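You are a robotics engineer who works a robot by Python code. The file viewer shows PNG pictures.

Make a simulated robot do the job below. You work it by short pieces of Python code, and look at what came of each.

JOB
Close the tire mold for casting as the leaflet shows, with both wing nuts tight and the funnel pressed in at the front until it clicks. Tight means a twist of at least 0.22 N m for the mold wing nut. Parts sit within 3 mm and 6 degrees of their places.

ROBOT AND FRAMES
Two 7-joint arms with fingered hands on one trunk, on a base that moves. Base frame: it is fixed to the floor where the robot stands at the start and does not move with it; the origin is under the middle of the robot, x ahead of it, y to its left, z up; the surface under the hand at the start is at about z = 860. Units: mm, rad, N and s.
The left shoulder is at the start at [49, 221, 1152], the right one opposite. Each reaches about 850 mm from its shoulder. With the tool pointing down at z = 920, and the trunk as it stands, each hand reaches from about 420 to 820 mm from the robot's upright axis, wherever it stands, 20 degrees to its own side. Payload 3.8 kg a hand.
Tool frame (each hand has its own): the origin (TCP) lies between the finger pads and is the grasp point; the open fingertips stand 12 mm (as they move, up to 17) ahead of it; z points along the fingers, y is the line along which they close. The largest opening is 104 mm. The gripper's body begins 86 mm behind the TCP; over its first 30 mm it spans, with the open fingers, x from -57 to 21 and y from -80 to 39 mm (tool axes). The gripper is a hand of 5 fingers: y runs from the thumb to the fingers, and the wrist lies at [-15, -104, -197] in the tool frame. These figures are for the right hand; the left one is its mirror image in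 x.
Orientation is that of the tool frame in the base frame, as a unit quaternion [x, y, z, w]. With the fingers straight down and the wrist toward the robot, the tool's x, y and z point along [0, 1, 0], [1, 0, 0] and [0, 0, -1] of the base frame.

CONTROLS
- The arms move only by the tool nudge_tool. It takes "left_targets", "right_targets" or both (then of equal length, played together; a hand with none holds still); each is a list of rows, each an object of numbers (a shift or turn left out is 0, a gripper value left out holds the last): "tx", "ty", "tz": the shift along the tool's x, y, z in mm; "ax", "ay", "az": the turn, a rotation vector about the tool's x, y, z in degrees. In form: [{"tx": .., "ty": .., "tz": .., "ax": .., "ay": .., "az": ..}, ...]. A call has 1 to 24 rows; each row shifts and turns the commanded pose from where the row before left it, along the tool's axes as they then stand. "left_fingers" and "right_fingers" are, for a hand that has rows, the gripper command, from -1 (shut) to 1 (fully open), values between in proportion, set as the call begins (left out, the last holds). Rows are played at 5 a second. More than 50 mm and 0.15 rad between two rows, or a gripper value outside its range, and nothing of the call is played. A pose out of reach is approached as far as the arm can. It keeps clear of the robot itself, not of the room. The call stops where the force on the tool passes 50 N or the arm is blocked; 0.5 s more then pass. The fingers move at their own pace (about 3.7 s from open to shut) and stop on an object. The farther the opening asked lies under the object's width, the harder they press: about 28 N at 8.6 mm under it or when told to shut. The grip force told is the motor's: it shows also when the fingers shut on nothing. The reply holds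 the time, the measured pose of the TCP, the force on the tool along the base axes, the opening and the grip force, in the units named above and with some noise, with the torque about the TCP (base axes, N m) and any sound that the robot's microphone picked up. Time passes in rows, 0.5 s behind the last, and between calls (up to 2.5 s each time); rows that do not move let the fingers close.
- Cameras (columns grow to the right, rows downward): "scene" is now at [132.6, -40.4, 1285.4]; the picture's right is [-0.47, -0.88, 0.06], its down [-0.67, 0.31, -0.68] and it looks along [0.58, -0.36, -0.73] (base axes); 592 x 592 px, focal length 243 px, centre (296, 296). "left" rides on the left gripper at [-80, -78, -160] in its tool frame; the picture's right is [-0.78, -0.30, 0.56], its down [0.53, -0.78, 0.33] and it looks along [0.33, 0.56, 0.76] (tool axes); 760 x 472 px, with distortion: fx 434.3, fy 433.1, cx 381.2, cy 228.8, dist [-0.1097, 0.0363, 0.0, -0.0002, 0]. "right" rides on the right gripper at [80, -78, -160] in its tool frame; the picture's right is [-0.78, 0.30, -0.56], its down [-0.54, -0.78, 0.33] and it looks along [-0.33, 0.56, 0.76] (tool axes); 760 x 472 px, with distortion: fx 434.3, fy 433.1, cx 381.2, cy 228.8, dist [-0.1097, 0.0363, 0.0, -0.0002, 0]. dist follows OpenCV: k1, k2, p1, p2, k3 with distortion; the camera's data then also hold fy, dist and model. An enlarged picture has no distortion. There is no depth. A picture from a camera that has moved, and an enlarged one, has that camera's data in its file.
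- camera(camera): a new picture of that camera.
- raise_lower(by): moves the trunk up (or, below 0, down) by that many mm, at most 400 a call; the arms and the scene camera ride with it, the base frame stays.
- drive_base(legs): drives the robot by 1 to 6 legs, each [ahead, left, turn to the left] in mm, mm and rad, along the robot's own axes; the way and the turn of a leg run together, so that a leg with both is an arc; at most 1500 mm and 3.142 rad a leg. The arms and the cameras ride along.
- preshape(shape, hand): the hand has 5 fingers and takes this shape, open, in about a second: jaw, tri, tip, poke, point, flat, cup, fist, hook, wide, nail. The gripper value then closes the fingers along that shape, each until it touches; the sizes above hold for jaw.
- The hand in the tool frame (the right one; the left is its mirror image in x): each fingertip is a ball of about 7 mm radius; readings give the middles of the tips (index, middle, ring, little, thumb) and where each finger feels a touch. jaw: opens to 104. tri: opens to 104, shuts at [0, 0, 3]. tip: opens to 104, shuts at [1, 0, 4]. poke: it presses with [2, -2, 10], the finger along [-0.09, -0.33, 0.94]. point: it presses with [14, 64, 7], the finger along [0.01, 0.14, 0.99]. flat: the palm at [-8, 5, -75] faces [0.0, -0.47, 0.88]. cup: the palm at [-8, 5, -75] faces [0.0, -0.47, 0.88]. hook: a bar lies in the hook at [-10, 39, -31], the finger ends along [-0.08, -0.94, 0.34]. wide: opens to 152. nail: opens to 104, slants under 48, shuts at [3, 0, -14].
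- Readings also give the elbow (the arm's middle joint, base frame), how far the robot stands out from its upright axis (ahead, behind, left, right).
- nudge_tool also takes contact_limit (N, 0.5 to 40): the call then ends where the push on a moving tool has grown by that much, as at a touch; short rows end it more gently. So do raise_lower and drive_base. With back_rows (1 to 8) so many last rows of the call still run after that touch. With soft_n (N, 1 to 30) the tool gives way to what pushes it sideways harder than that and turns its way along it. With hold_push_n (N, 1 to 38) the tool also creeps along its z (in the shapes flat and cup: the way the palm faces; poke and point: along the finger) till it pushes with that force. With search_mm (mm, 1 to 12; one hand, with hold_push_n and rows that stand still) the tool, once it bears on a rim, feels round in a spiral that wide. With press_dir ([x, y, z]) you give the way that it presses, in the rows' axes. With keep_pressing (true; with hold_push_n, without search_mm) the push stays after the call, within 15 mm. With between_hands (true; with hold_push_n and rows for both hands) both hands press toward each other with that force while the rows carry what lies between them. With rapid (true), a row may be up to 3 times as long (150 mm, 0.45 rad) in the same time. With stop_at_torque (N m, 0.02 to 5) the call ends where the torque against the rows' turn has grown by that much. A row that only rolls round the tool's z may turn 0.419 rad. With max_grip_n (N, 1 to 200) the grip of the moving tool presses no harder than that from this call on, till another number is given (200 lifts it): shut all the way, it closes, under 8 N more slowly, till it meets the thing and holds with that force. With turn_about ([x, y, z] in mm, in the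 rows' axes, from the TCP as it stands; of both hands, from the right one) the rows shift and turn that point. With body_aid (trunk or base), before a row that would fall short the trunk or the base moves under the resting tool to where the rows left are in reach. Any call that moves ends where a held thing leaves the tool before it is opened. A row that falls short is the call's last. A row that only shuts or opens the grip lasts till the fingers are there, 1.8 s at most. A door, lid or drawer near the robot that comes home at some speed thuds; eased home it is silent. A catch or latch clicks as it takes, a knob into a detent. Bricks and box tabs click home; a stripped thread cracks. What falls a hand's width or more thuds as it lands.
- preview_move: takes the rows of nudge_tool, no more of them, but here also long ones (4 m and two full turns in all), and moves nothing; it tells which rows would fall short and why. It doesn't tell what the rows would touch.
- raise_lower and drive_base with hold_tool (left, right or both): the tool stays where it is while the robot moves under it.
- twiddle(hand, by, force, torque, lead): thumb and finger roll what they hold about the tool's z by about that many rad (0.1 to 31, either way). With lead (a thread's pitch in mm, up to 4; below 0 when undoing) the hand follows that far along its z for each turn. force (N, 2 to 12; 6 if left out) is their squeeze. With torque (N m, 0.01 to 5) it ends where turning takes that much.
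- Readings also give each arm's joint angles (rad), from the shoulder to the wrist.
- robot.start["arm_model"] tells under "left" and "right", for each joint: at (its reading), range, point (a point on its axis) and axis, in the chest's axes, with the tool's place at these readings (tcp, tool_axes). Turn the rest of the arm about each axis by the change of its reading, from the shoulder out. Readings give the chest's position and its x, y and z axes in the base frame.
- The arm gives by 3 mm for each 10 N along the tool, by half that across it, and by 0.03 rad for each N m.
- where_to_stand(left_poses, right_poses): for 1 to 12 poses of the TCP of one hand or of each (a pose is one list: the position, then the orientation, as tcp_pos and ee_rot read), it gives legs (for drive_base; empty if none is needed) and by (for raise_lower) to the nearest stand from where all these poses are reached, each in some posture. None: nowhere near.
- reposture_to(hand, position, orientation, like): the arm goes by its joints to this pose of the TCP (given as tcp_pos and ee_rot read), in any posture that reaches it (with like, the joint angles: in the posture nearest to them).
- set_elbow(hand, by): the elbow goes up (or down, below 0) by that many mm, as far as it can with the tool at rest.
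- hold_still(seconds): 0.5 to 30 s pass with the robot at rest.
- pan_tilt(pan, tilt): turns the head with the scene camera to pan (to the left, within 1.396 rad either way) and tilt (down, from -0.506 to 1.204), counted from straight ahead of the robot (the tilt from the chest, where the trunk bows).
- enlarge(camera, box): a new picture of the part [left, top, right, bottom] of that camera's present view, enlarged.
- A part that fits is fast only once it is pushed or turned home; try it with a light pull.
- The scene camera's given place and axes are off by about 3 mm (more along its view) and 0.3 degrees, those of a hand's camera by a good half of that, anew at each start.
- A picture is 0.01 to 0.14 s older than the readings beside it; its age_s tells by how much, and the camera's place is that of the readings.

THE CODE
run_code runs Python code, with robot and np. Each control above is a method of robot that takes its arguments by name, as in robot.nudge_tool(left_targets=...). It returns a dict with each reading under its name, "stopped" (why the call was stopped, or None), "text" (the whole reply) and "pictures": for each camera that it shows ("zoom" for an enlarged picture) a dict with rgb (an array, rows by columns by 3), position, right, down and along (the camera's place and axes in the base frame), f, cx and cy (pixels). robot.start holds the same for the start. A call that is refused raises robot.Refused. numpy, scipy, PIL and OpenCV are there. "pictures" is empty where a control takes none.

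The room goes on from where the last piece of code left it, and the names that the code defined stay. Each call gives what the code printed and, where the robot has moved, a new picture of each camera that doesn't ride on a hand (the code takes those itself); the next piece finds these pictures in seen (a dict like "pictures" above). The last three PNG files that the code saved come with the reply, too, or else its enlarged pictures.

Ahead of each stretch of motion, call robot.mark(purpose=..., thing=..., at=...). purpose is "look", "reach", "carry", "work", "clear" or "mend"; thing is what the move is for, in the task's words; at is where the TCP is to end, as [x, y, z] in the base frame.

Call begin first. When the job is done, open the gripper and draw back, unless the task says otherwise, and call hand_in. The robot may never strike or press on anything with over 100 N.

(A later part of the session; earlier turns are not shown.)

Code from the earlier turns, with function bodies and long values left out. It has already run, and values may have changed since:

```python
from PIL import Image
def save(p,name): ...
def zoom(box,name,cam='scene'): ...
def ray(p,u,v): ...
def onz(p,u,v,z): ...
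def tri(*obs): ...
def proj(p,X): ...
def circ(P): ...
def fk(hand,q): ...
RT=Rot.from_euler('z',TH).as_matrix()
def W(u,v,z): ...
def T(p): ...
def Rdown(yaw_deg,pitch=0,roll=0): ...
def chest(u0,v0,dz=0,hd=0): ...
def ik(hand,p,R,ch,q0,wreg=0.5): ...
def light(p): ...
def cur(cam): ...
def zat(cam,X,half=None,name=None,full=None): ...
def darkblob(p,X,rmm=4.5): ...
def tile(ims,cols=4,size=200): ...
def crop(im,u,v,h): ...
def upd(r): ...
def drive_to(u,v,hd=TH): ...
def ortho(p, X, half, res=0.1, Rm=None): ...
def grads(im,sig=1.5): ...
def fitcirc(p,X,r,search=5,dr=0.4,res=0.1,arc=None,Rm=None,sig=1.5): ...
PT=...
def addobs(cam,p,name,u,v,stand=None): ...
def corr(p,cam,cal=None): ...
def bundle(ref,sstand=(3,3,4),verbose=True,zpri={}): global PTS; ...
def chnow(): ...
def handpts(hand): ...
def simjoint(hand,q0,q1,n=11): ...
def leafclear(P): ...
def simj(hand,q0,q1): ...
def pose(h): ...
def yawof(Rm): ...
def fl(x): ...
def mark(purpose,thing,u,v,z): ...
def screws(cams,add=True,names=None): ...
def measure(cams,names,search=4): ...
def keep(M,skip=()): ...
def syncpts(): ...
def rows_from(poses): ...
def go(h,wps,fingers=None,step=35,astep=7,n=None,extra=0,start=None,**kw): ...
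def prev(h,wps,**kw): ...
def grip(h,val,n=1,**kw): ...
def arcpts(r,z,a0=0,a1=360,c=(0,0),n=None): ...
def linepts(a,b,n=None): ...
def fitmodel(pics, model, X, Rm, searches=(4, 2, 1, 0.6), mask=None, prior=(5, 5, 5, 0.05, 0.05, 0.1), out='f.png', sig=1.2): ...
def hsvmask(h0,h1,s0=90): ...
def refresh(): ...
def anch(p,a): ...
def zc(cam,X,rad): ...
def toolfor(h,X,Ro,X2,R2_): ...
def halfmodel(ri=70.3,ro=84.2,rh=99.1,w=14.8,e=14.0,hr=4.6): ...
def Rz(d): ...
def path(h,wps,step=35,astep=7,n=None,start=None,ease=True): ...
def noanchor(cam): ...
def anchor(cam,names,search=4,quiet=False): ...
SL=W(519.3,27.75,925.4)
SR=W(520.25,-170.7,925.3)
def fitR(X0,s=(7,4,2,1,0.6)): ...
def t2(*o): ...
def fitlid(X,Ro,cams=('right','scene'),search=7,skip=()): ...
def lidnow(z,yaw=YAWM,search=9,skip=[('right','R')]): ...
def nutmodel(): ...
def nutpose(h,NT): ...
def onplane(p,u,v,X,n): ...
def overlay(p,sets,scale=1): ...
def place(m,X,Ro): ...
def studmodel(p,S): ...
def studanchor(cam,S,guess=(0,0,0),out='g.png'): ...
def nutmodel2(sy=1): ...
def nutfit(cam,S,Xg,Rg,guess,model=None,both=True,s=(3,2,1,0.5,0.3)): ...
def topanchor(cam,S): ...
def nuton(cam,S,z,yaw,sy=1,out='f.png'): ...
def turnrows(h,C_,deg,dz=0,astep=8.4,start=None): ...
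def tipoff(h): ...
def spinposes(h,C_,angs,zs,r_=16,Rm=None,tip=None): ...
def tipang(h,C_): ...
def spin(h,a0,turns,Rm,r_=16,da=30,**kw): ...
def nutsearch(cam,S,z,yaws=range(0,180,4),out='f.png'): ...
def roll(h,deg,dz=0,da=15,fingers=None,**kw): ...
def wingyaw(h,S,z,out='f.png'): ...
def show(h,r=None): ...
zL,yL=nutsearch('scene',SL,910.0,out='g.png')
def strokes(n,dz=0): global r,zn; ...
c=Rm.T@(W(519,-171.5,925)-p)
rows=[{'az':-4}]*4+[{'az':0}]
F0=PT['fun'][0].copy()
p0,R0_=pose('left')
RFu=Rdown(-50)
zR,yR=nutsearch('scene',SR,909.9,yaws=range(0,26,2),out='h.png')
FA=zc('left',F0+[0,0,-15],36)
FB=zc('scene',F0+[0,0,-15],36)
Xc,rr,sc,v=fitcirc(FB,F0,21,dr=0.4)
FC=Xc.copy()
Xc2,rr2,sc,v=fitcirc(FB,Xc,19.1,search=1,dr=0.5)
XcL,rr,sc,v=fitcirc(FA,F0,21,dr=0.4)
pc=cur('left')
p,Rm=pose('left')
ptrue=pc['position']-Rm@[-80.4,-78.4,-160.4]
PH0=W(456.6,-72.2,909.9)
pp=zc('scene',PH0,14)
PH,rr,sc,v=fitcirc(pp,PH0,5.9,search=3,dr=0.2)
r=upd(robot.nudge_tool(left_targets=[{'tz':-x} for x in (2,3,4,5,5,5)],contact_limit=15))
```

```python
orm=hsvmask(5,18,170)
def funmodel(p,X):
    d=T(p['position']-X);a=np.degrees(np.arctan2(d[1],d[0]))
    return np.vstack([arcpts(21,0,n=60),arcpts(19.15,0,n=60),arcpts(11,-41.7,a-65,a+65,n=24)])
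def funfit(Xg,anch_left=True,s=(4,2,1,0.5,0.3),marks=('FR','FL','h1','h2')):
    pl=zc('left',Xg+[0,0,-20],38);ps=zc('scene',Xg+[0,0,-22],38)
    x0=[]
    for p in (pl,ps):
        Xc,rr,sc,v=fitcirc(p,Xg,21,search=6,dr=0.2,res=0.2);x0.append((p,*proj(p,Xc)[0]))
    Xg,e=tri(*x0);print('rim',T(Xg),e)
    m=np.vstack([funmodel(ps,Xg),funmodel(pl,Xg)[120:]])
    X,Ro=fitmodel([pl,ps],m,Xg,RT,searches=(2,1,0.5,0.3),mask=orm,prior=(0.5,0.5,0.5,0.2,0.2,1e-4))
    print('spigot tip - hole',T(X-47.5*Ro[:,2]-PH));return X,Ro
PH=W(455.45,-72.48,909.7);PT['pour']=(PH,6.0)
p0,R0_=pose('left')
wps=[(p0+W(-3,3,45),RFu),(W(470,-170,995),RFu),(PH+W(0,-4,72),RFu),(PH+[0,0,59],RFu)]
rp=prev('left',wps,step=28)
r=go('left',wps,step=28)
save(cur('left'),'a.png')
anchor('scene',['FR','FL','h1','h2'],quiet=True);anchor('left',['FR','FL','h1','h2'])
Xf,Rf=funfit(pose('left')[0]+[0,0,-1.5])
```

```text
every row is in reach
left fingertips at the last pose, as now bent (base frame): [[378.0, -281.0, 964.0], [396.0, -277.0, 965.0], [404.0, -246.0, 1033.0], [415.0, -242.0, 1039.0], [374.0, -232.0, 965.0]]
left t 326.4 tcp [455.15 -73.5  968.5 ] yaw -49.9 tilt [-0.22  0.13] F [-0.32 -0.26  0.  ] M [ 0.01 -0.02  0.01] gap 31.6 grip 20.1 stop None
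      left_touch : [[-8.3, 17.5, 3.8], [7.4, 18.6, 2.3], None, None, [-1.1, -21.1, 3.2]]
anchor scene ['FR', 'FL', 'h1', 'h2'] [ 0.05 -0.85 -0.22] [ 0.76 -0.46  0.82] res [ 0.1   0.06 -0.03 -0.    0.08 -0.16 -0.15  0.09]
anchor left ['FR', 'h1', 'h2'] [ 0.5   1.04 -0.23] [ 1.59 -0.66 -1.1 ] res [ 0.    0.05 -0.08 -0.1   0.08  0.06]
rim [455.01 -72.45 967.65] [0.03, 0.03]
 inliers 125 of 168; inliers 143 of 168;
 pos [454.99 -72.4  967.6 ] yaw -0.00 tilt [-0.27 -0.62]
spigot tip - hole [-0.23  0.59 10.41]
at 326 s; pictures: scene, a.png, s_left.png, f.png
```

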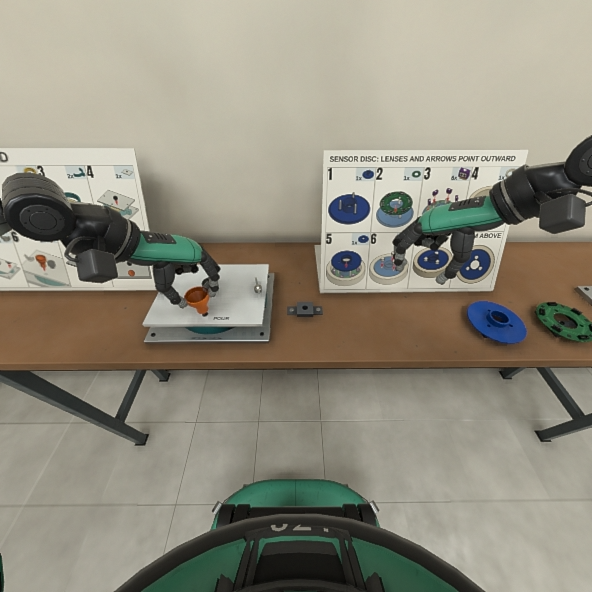

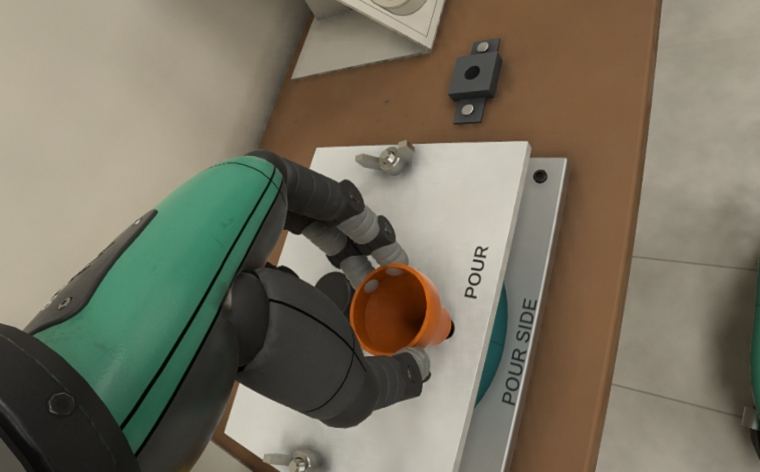

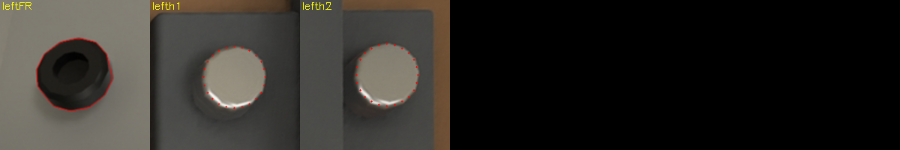

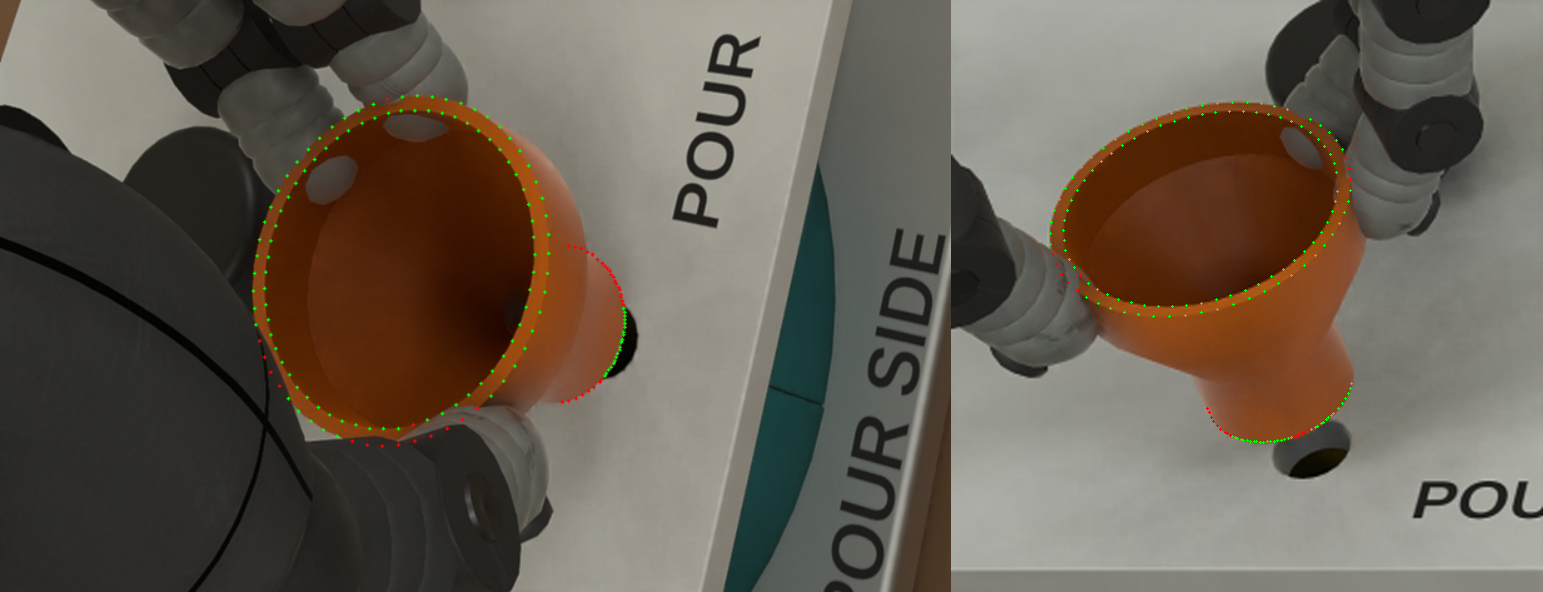

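```python
p0,R0_=pose('left');sh=W(0.2,-0.4,0)
poses=[(p0,R0_)]+[(p0+sh+[0,0,-z],R0_) for z in (3,6,8,9.5,11,12.5,14,15.5,17,18.5)]
r=upd(robot.nudge_tool(left_targets=rows_from(poses),contact_limit=3,left_fingers=-1,max_grip_n=28));show('left',r)
anchor('scene',['FR','FL','h1','h2'],quiet=True);anchor('left',['FR','FL','h1','h2'],quiet=True)
Xf,Rf=funfit(pose('left')[0]+[0,0,-1.0])
```

```text
left t 328.3 tcp [454.08 -72.12 959.1 ] yaw -49.9 tilt [-0.22  0.13] F [-0.64  0.91  1.4 ] M [ 0.01  0.02 -0.03] gap 29.7 grip 27.7 stop stopped in row 7 (left hand): the force on the tool changed by as much as was asked; the commanded pose now lies on the row's line, as far along as the tool got
      left_touch : [[-7.1, 19.8, 4.2], [5.7, 18.7, 3.8], None, None, [-0.9, -20.5, 3.2]]
anchor scene ['FR', 'FL', 'h1', 'h2'] [ 0.06 -0.81 -0.22] [ 0.77 -0.46  0.88] res [ 0.09  0.06 -0.03 -0.    0.1  -0.17 -0.16  0.1 ]
anchor left ['FR', 'h1', 'h2'] [ 0.73  0.41 -0.21] [ 1.37 -1.07 -0.34] res [ 0.02  0.05 -0.07 -0.19  0.05  0.12]
rim [454.83 -72.37 958.55] [0.12, 0.12]
 inliers 116 of 168; inliers 136 of 168;
 pos [455.18 -72.27 958.16] yaw 0.00 tilt [ 0.8 -0.5]
spigot tip - hole [-0.93  0.62  0.96]
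at 328 s; pictures: scene, f.png
```

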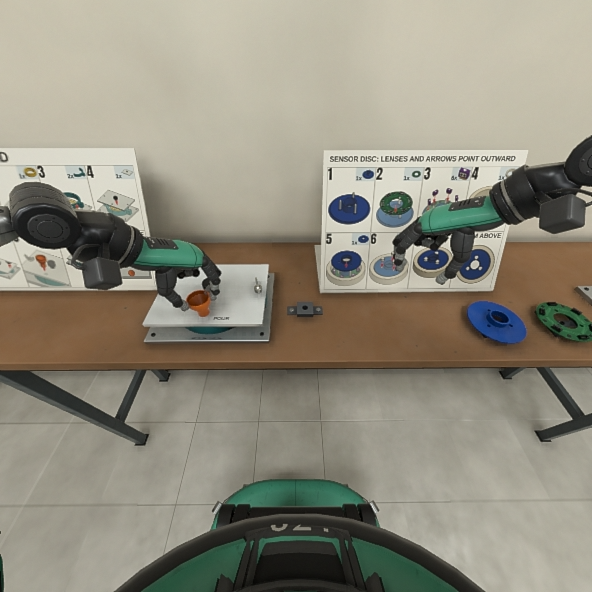

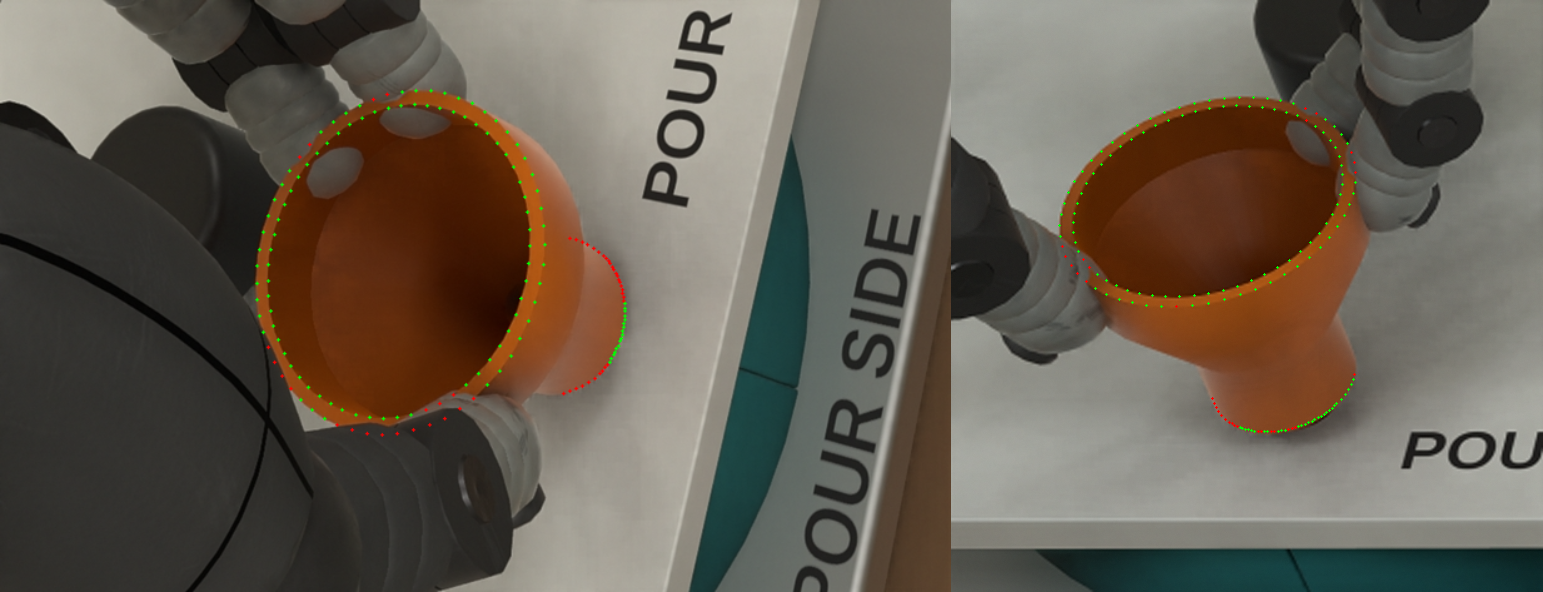

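```python
mark('work','funnel',455.4,-72.5,952)
p0,R0_=pose('left')
r=upd(robot.nudge_tool(left_targets=rows_from([(p0,R0_),(p0+W(0.8,-0.55,0.3),R0_)])));show('left',r)
r=upd(robot.nudge_tool(left_targets=[{'tz':0}]*10,hold_push_n=16,search_mm=2.5));show('left',r)
anchor('scene',['FR','FL','h1','h2'],quiet=True);anchor('left',['FR','FL','h1','h2'],quiet=True)
Xf,Rf=funfit(pose('left')[0]+[0,0,0.0])
```

```text
left t 328.9 tcp [455.41 -72.38 958.5 ] yaw -49.9 tilt [-0.22  0.13] F [ 0.57 -0.51 -0.3 ] M [-0.01 -0.02  0.01] gap 29.7 grip 27.6 stop None
      left_touch : [[-7.4, 19.6, 3.5], [7.1, 19.1, 3.6], None, None, [-0.9, -19.9, 2.9]]
left t 330.9 tcp [455.11 -73.41 951.  ] yaw -50.0 tilt [ 0.28 -0.23] F [-1.19  0.66  2.6 ] M [0.04 0.08 0.  ] gap 29.8 grip 27.6 stop stopped in row 8 (left hand): it sank and bears again, or is held from two sides; the commanded pose is now the measured one
      left_mean force : [-0.09, 0.7, 6.1]
      left_touch : [[-7.6, 18.3, 4.2], [6.8, 18.5, 2.7], None, None, [-0.2, -20.8, 2.7]]
      the left tool went since the first touch : [-0.2, -0.3, -1.0]
      heard : snap
anchor scene ['FR', 'FL', 'h1', 'h2'] [ 0.09 -0.75 -0.21] [ 0.7  -0.5   0.91] res [ 0.09  0.06 -0.03 -0.    0.09 -0.16 -0.15  0.09]
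anchor left ['FR', 'h1', 'h2'] [ 0.81  0.23 -0.39] [ 1.31 -0.89 -0.28] res [ 0.01  0.05 -0.05 -0.17  0.03  0.11]
rim [455.87 -72.23 951.86] [0.13, 0.13]
 inliers 99 of 168; inliers 127 of 168;
 pos [456.13 -72.13 951.49] yaw 0.00 tilt [ 0.25 -0.02]
spigot tip - hole [ 0.47  0.37 -5.71]
at 331 s; pictures: scene, f.png
```

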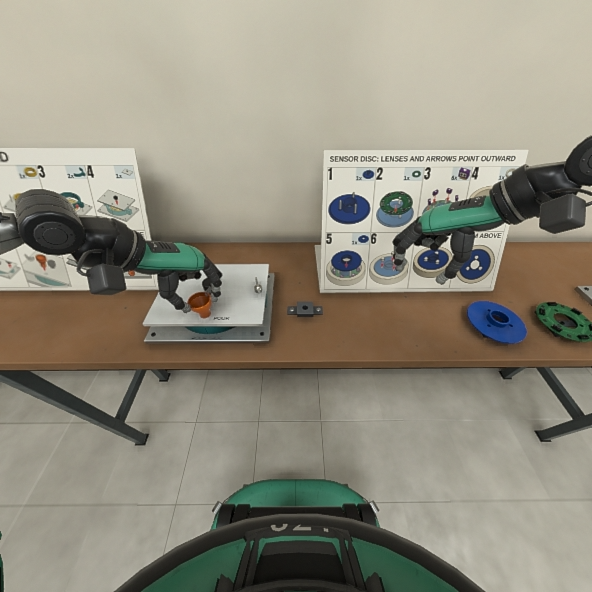

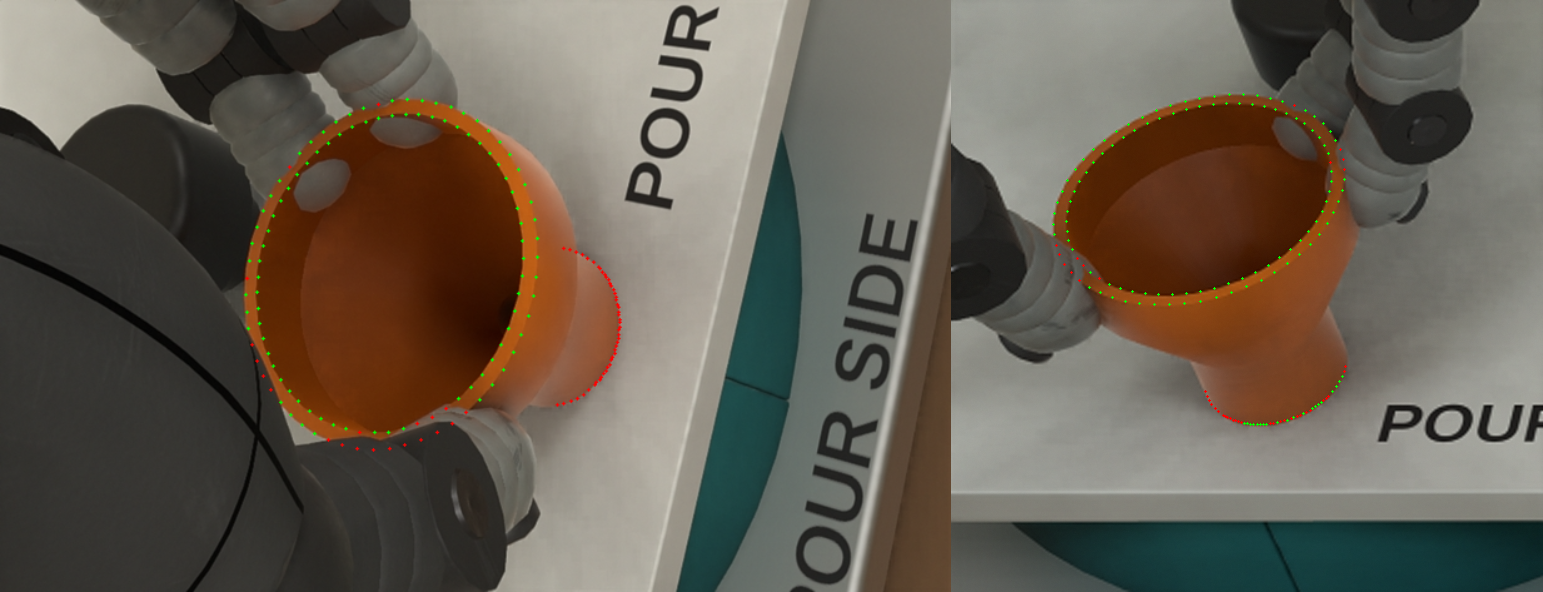

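```python
r=upd(robot.nudge_tool(left_targets=[{'tz':-0.4}]*5+[{'tz':0}]*3,contact_limit=5));show('left',r)
anchor('scene',['FR','FL','h1','h2'],quiet=True);anchor('left',['FR','FL','h1','h2'],quiet=True)
Xf2,Rf2=funfit(Xf)
```

```text
left t 332.7 tcp [455.07 -73.31 951.3 ] yaw -50.0 tilt [ 0.38 -0.17] F [-1.38  0.35 -1.  ] M [ 0.04 -0.01  0.  ] gap 29.7 grip 27.9 stop None
      left_mean force : [-1.17, 0.62, -1.41]
      left_touch : [[-6.6, 17.2, 3.8], [6.6, 18.8, 3.5], None, None, [-1.9, -20.7, 2.9]]
anchor scene ['FR', 'FL', 'h1', 'h2'] [ 0.06 -0.84 -0.18] [ 0.84 -0.4   0.86] res [ 0.09  0.05 -0.04  0.    0.11 -0.16 -0.17  0.1 ]
anchor left ['FR', 'h1', 'h2'] [ 0.82  0.35 -0.23] [ 1.14 -0.81 -0.62] res [-0.    0.04 -0.05 -0.12  0.04  0.08]
rim [456.14 -72.15 951.54] [0.12, 0.12]
 inliers 77 of 168; inliers 134 of 168;
 pos [456.23 -72.1  951.39] yaw 0.00 tilt [ 0.55 -0.03]
spigot tip - hole [ 0.33  0.4  -5.81]
at 333 s; pictures: scene, f.png
```

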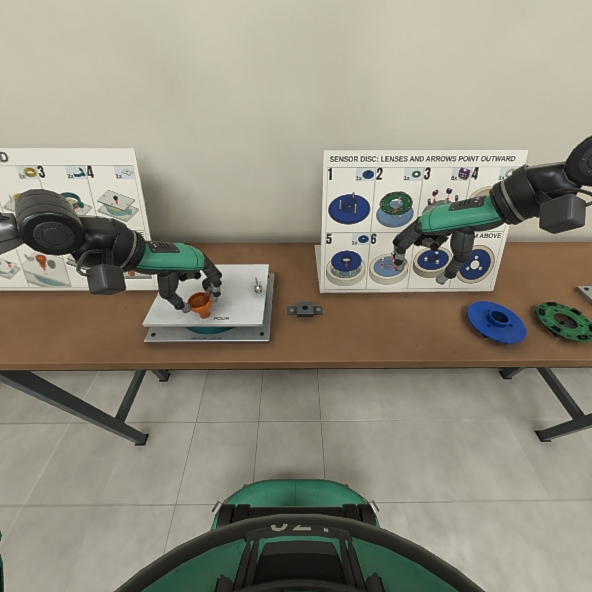

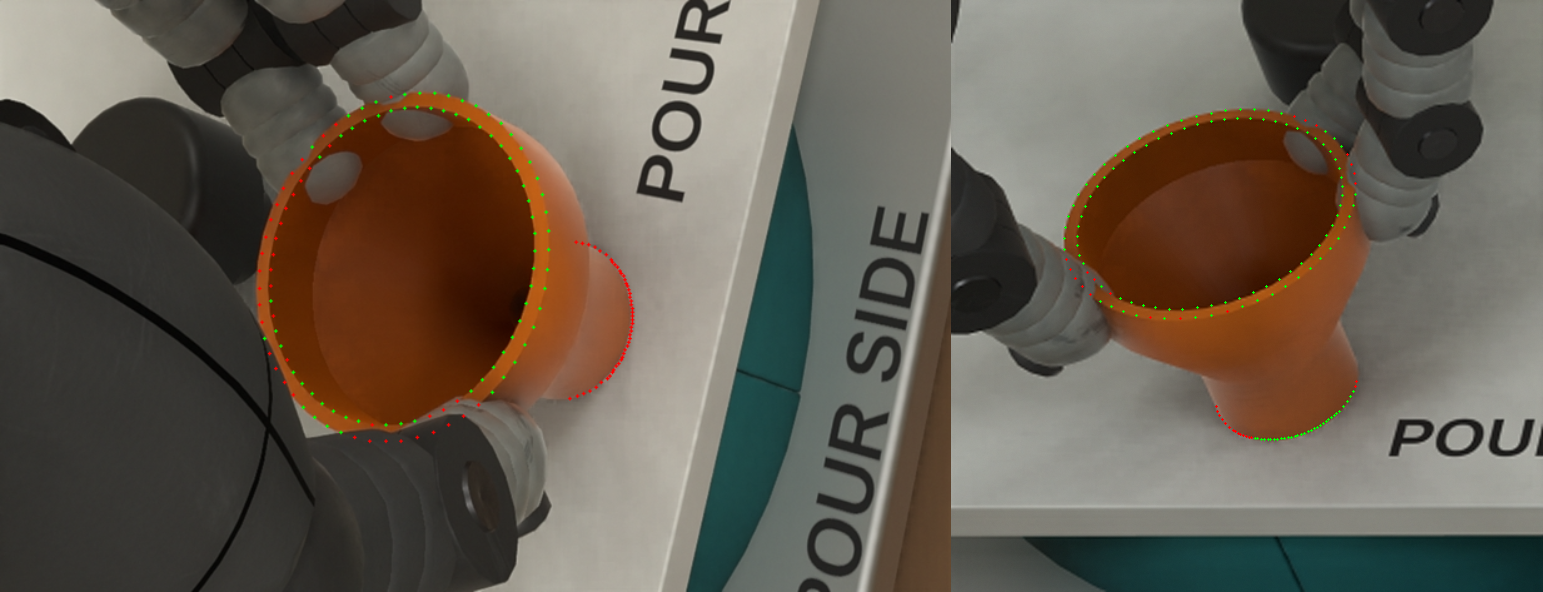

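```python
mark('clear','funnel',440,60,1060)
r=grip('left',0.25)
p0,R0_=pose('left')
r=go('left',[(p0+[0,0,45],R0_),(W(440,70,1060),Rdown(-45))],fingers=1.0,step=25)
anchor('scene',['FR','FL','h1','h2'],quiet=True)
print('right nut',nutsearch('scene',SR,909.9,yaws=range(0,26,2),out='h.png'),'was',zR,yR)
print('left nut',nutsearch('scene',SL,910.1,yaws=range(-6,20,2),out='h.png'),'was',zL,yL)
ps=zc('scene',Xf+[0,0,-22],38);fitmodel([ps],funmodel(ps,Xf),Xf,RT,searches=(2,1,0.5,0.3),mask=orm,prior=(2,2,0.3,0.2,0.2,1e-4),out='h.png')
save(zc('scene',W(505,-72,905),150),'a.png');save(cur('left'),'b.png')
```

```text
left t 334.3 tcp [455.88 -74.81 952.4 ] yaw -50.0 tilt [ 0.47 -0.11] F [-0.13  0.05 -0.3 ] M [-0.03  0.02  0.03] gap 64.8 grip 0.1 stop None
      left_mean force : [-0.22, 0.17, -0.17]
left t 336.7 tcp [ 442.2    71.97 1060.4 ] yaw -45.2 tilt [0. 0.] F [-0.96 -0.55 -0.1 ] M [ 0.02 -0.01  0.01] gap 98.5 grip 0.1 stop None
anchor scene ['FR', 'FL', 'h1', 'h2'] [ 0.   -0.75 -0.18] [ 0.8  -0.49  0.89] res [ 0.09  0.06 -0.03 -0.    0.1  -0.17 -0.16  0.09]
 inliers 114 of 174;
 pos [ 520.25 -170.69  910.  ] yaw 15.10 tilt [-0.69  0.33]
right nut (np.float64(909.9983545869736), np.float64(15.102227893698267)) was 910.0456258417902 15.068363915177487
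 inliers 113 of 174;
 pos [519.29  27.76 910.3 ] yaw 7.51 tilt [-0.14  0.04]
left nut (np.float64(910.2952224249556), np.float64(7.5123464319308155)) was 910.2714905807243 6.77020174175237
 inliers 139 of 144;
 pos [455.18 -72.61 952.41] yaw -0.00 tilt [0.25 0.07]
at 337 s; pictures: scene, h.png, a.png, b.png
```

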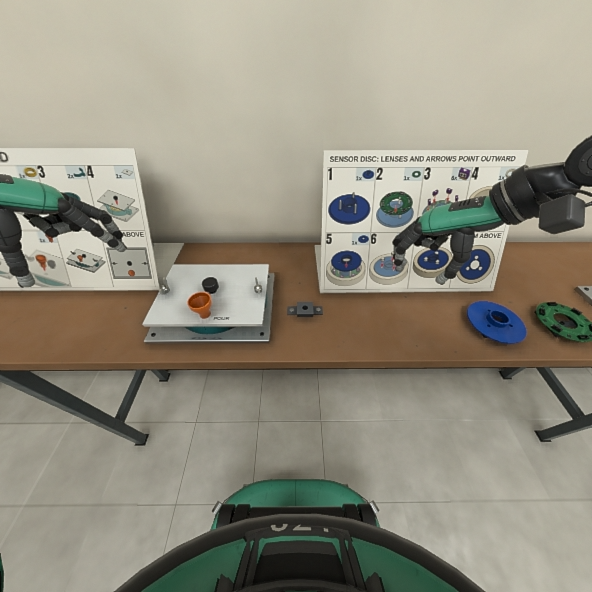

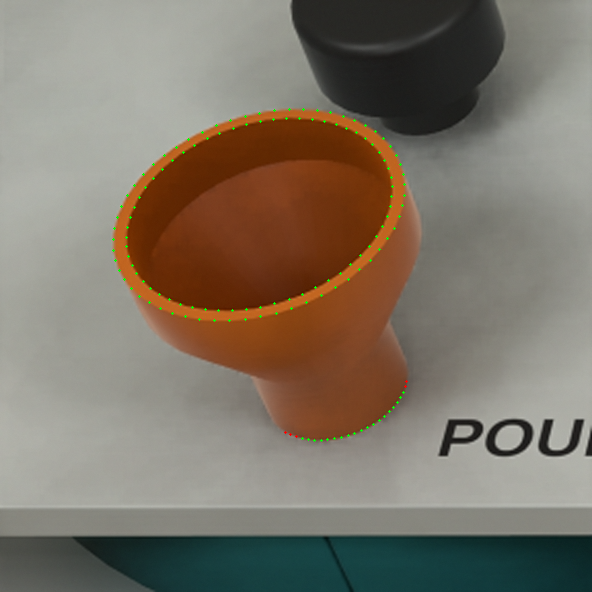

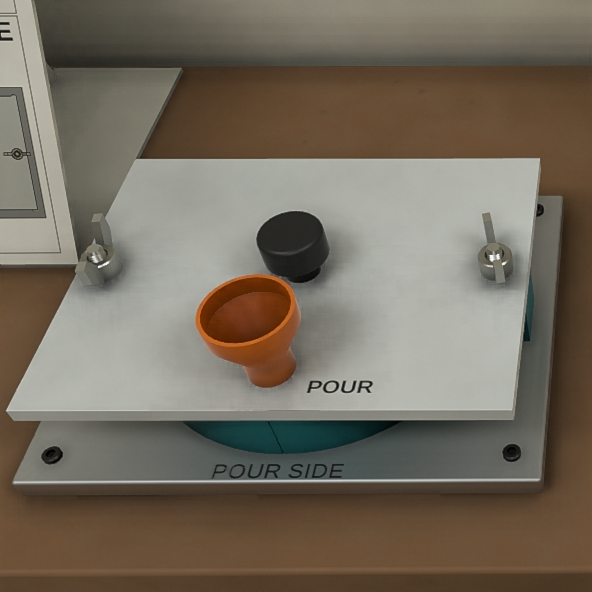

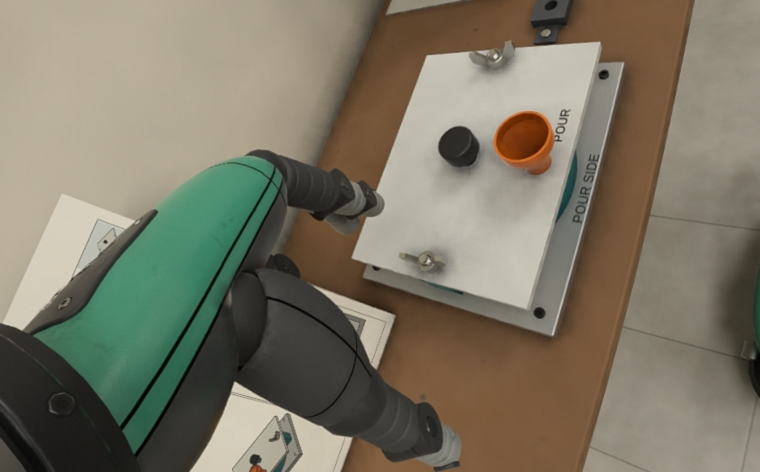

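Request:
hand_in()

```text
Handed in.
```

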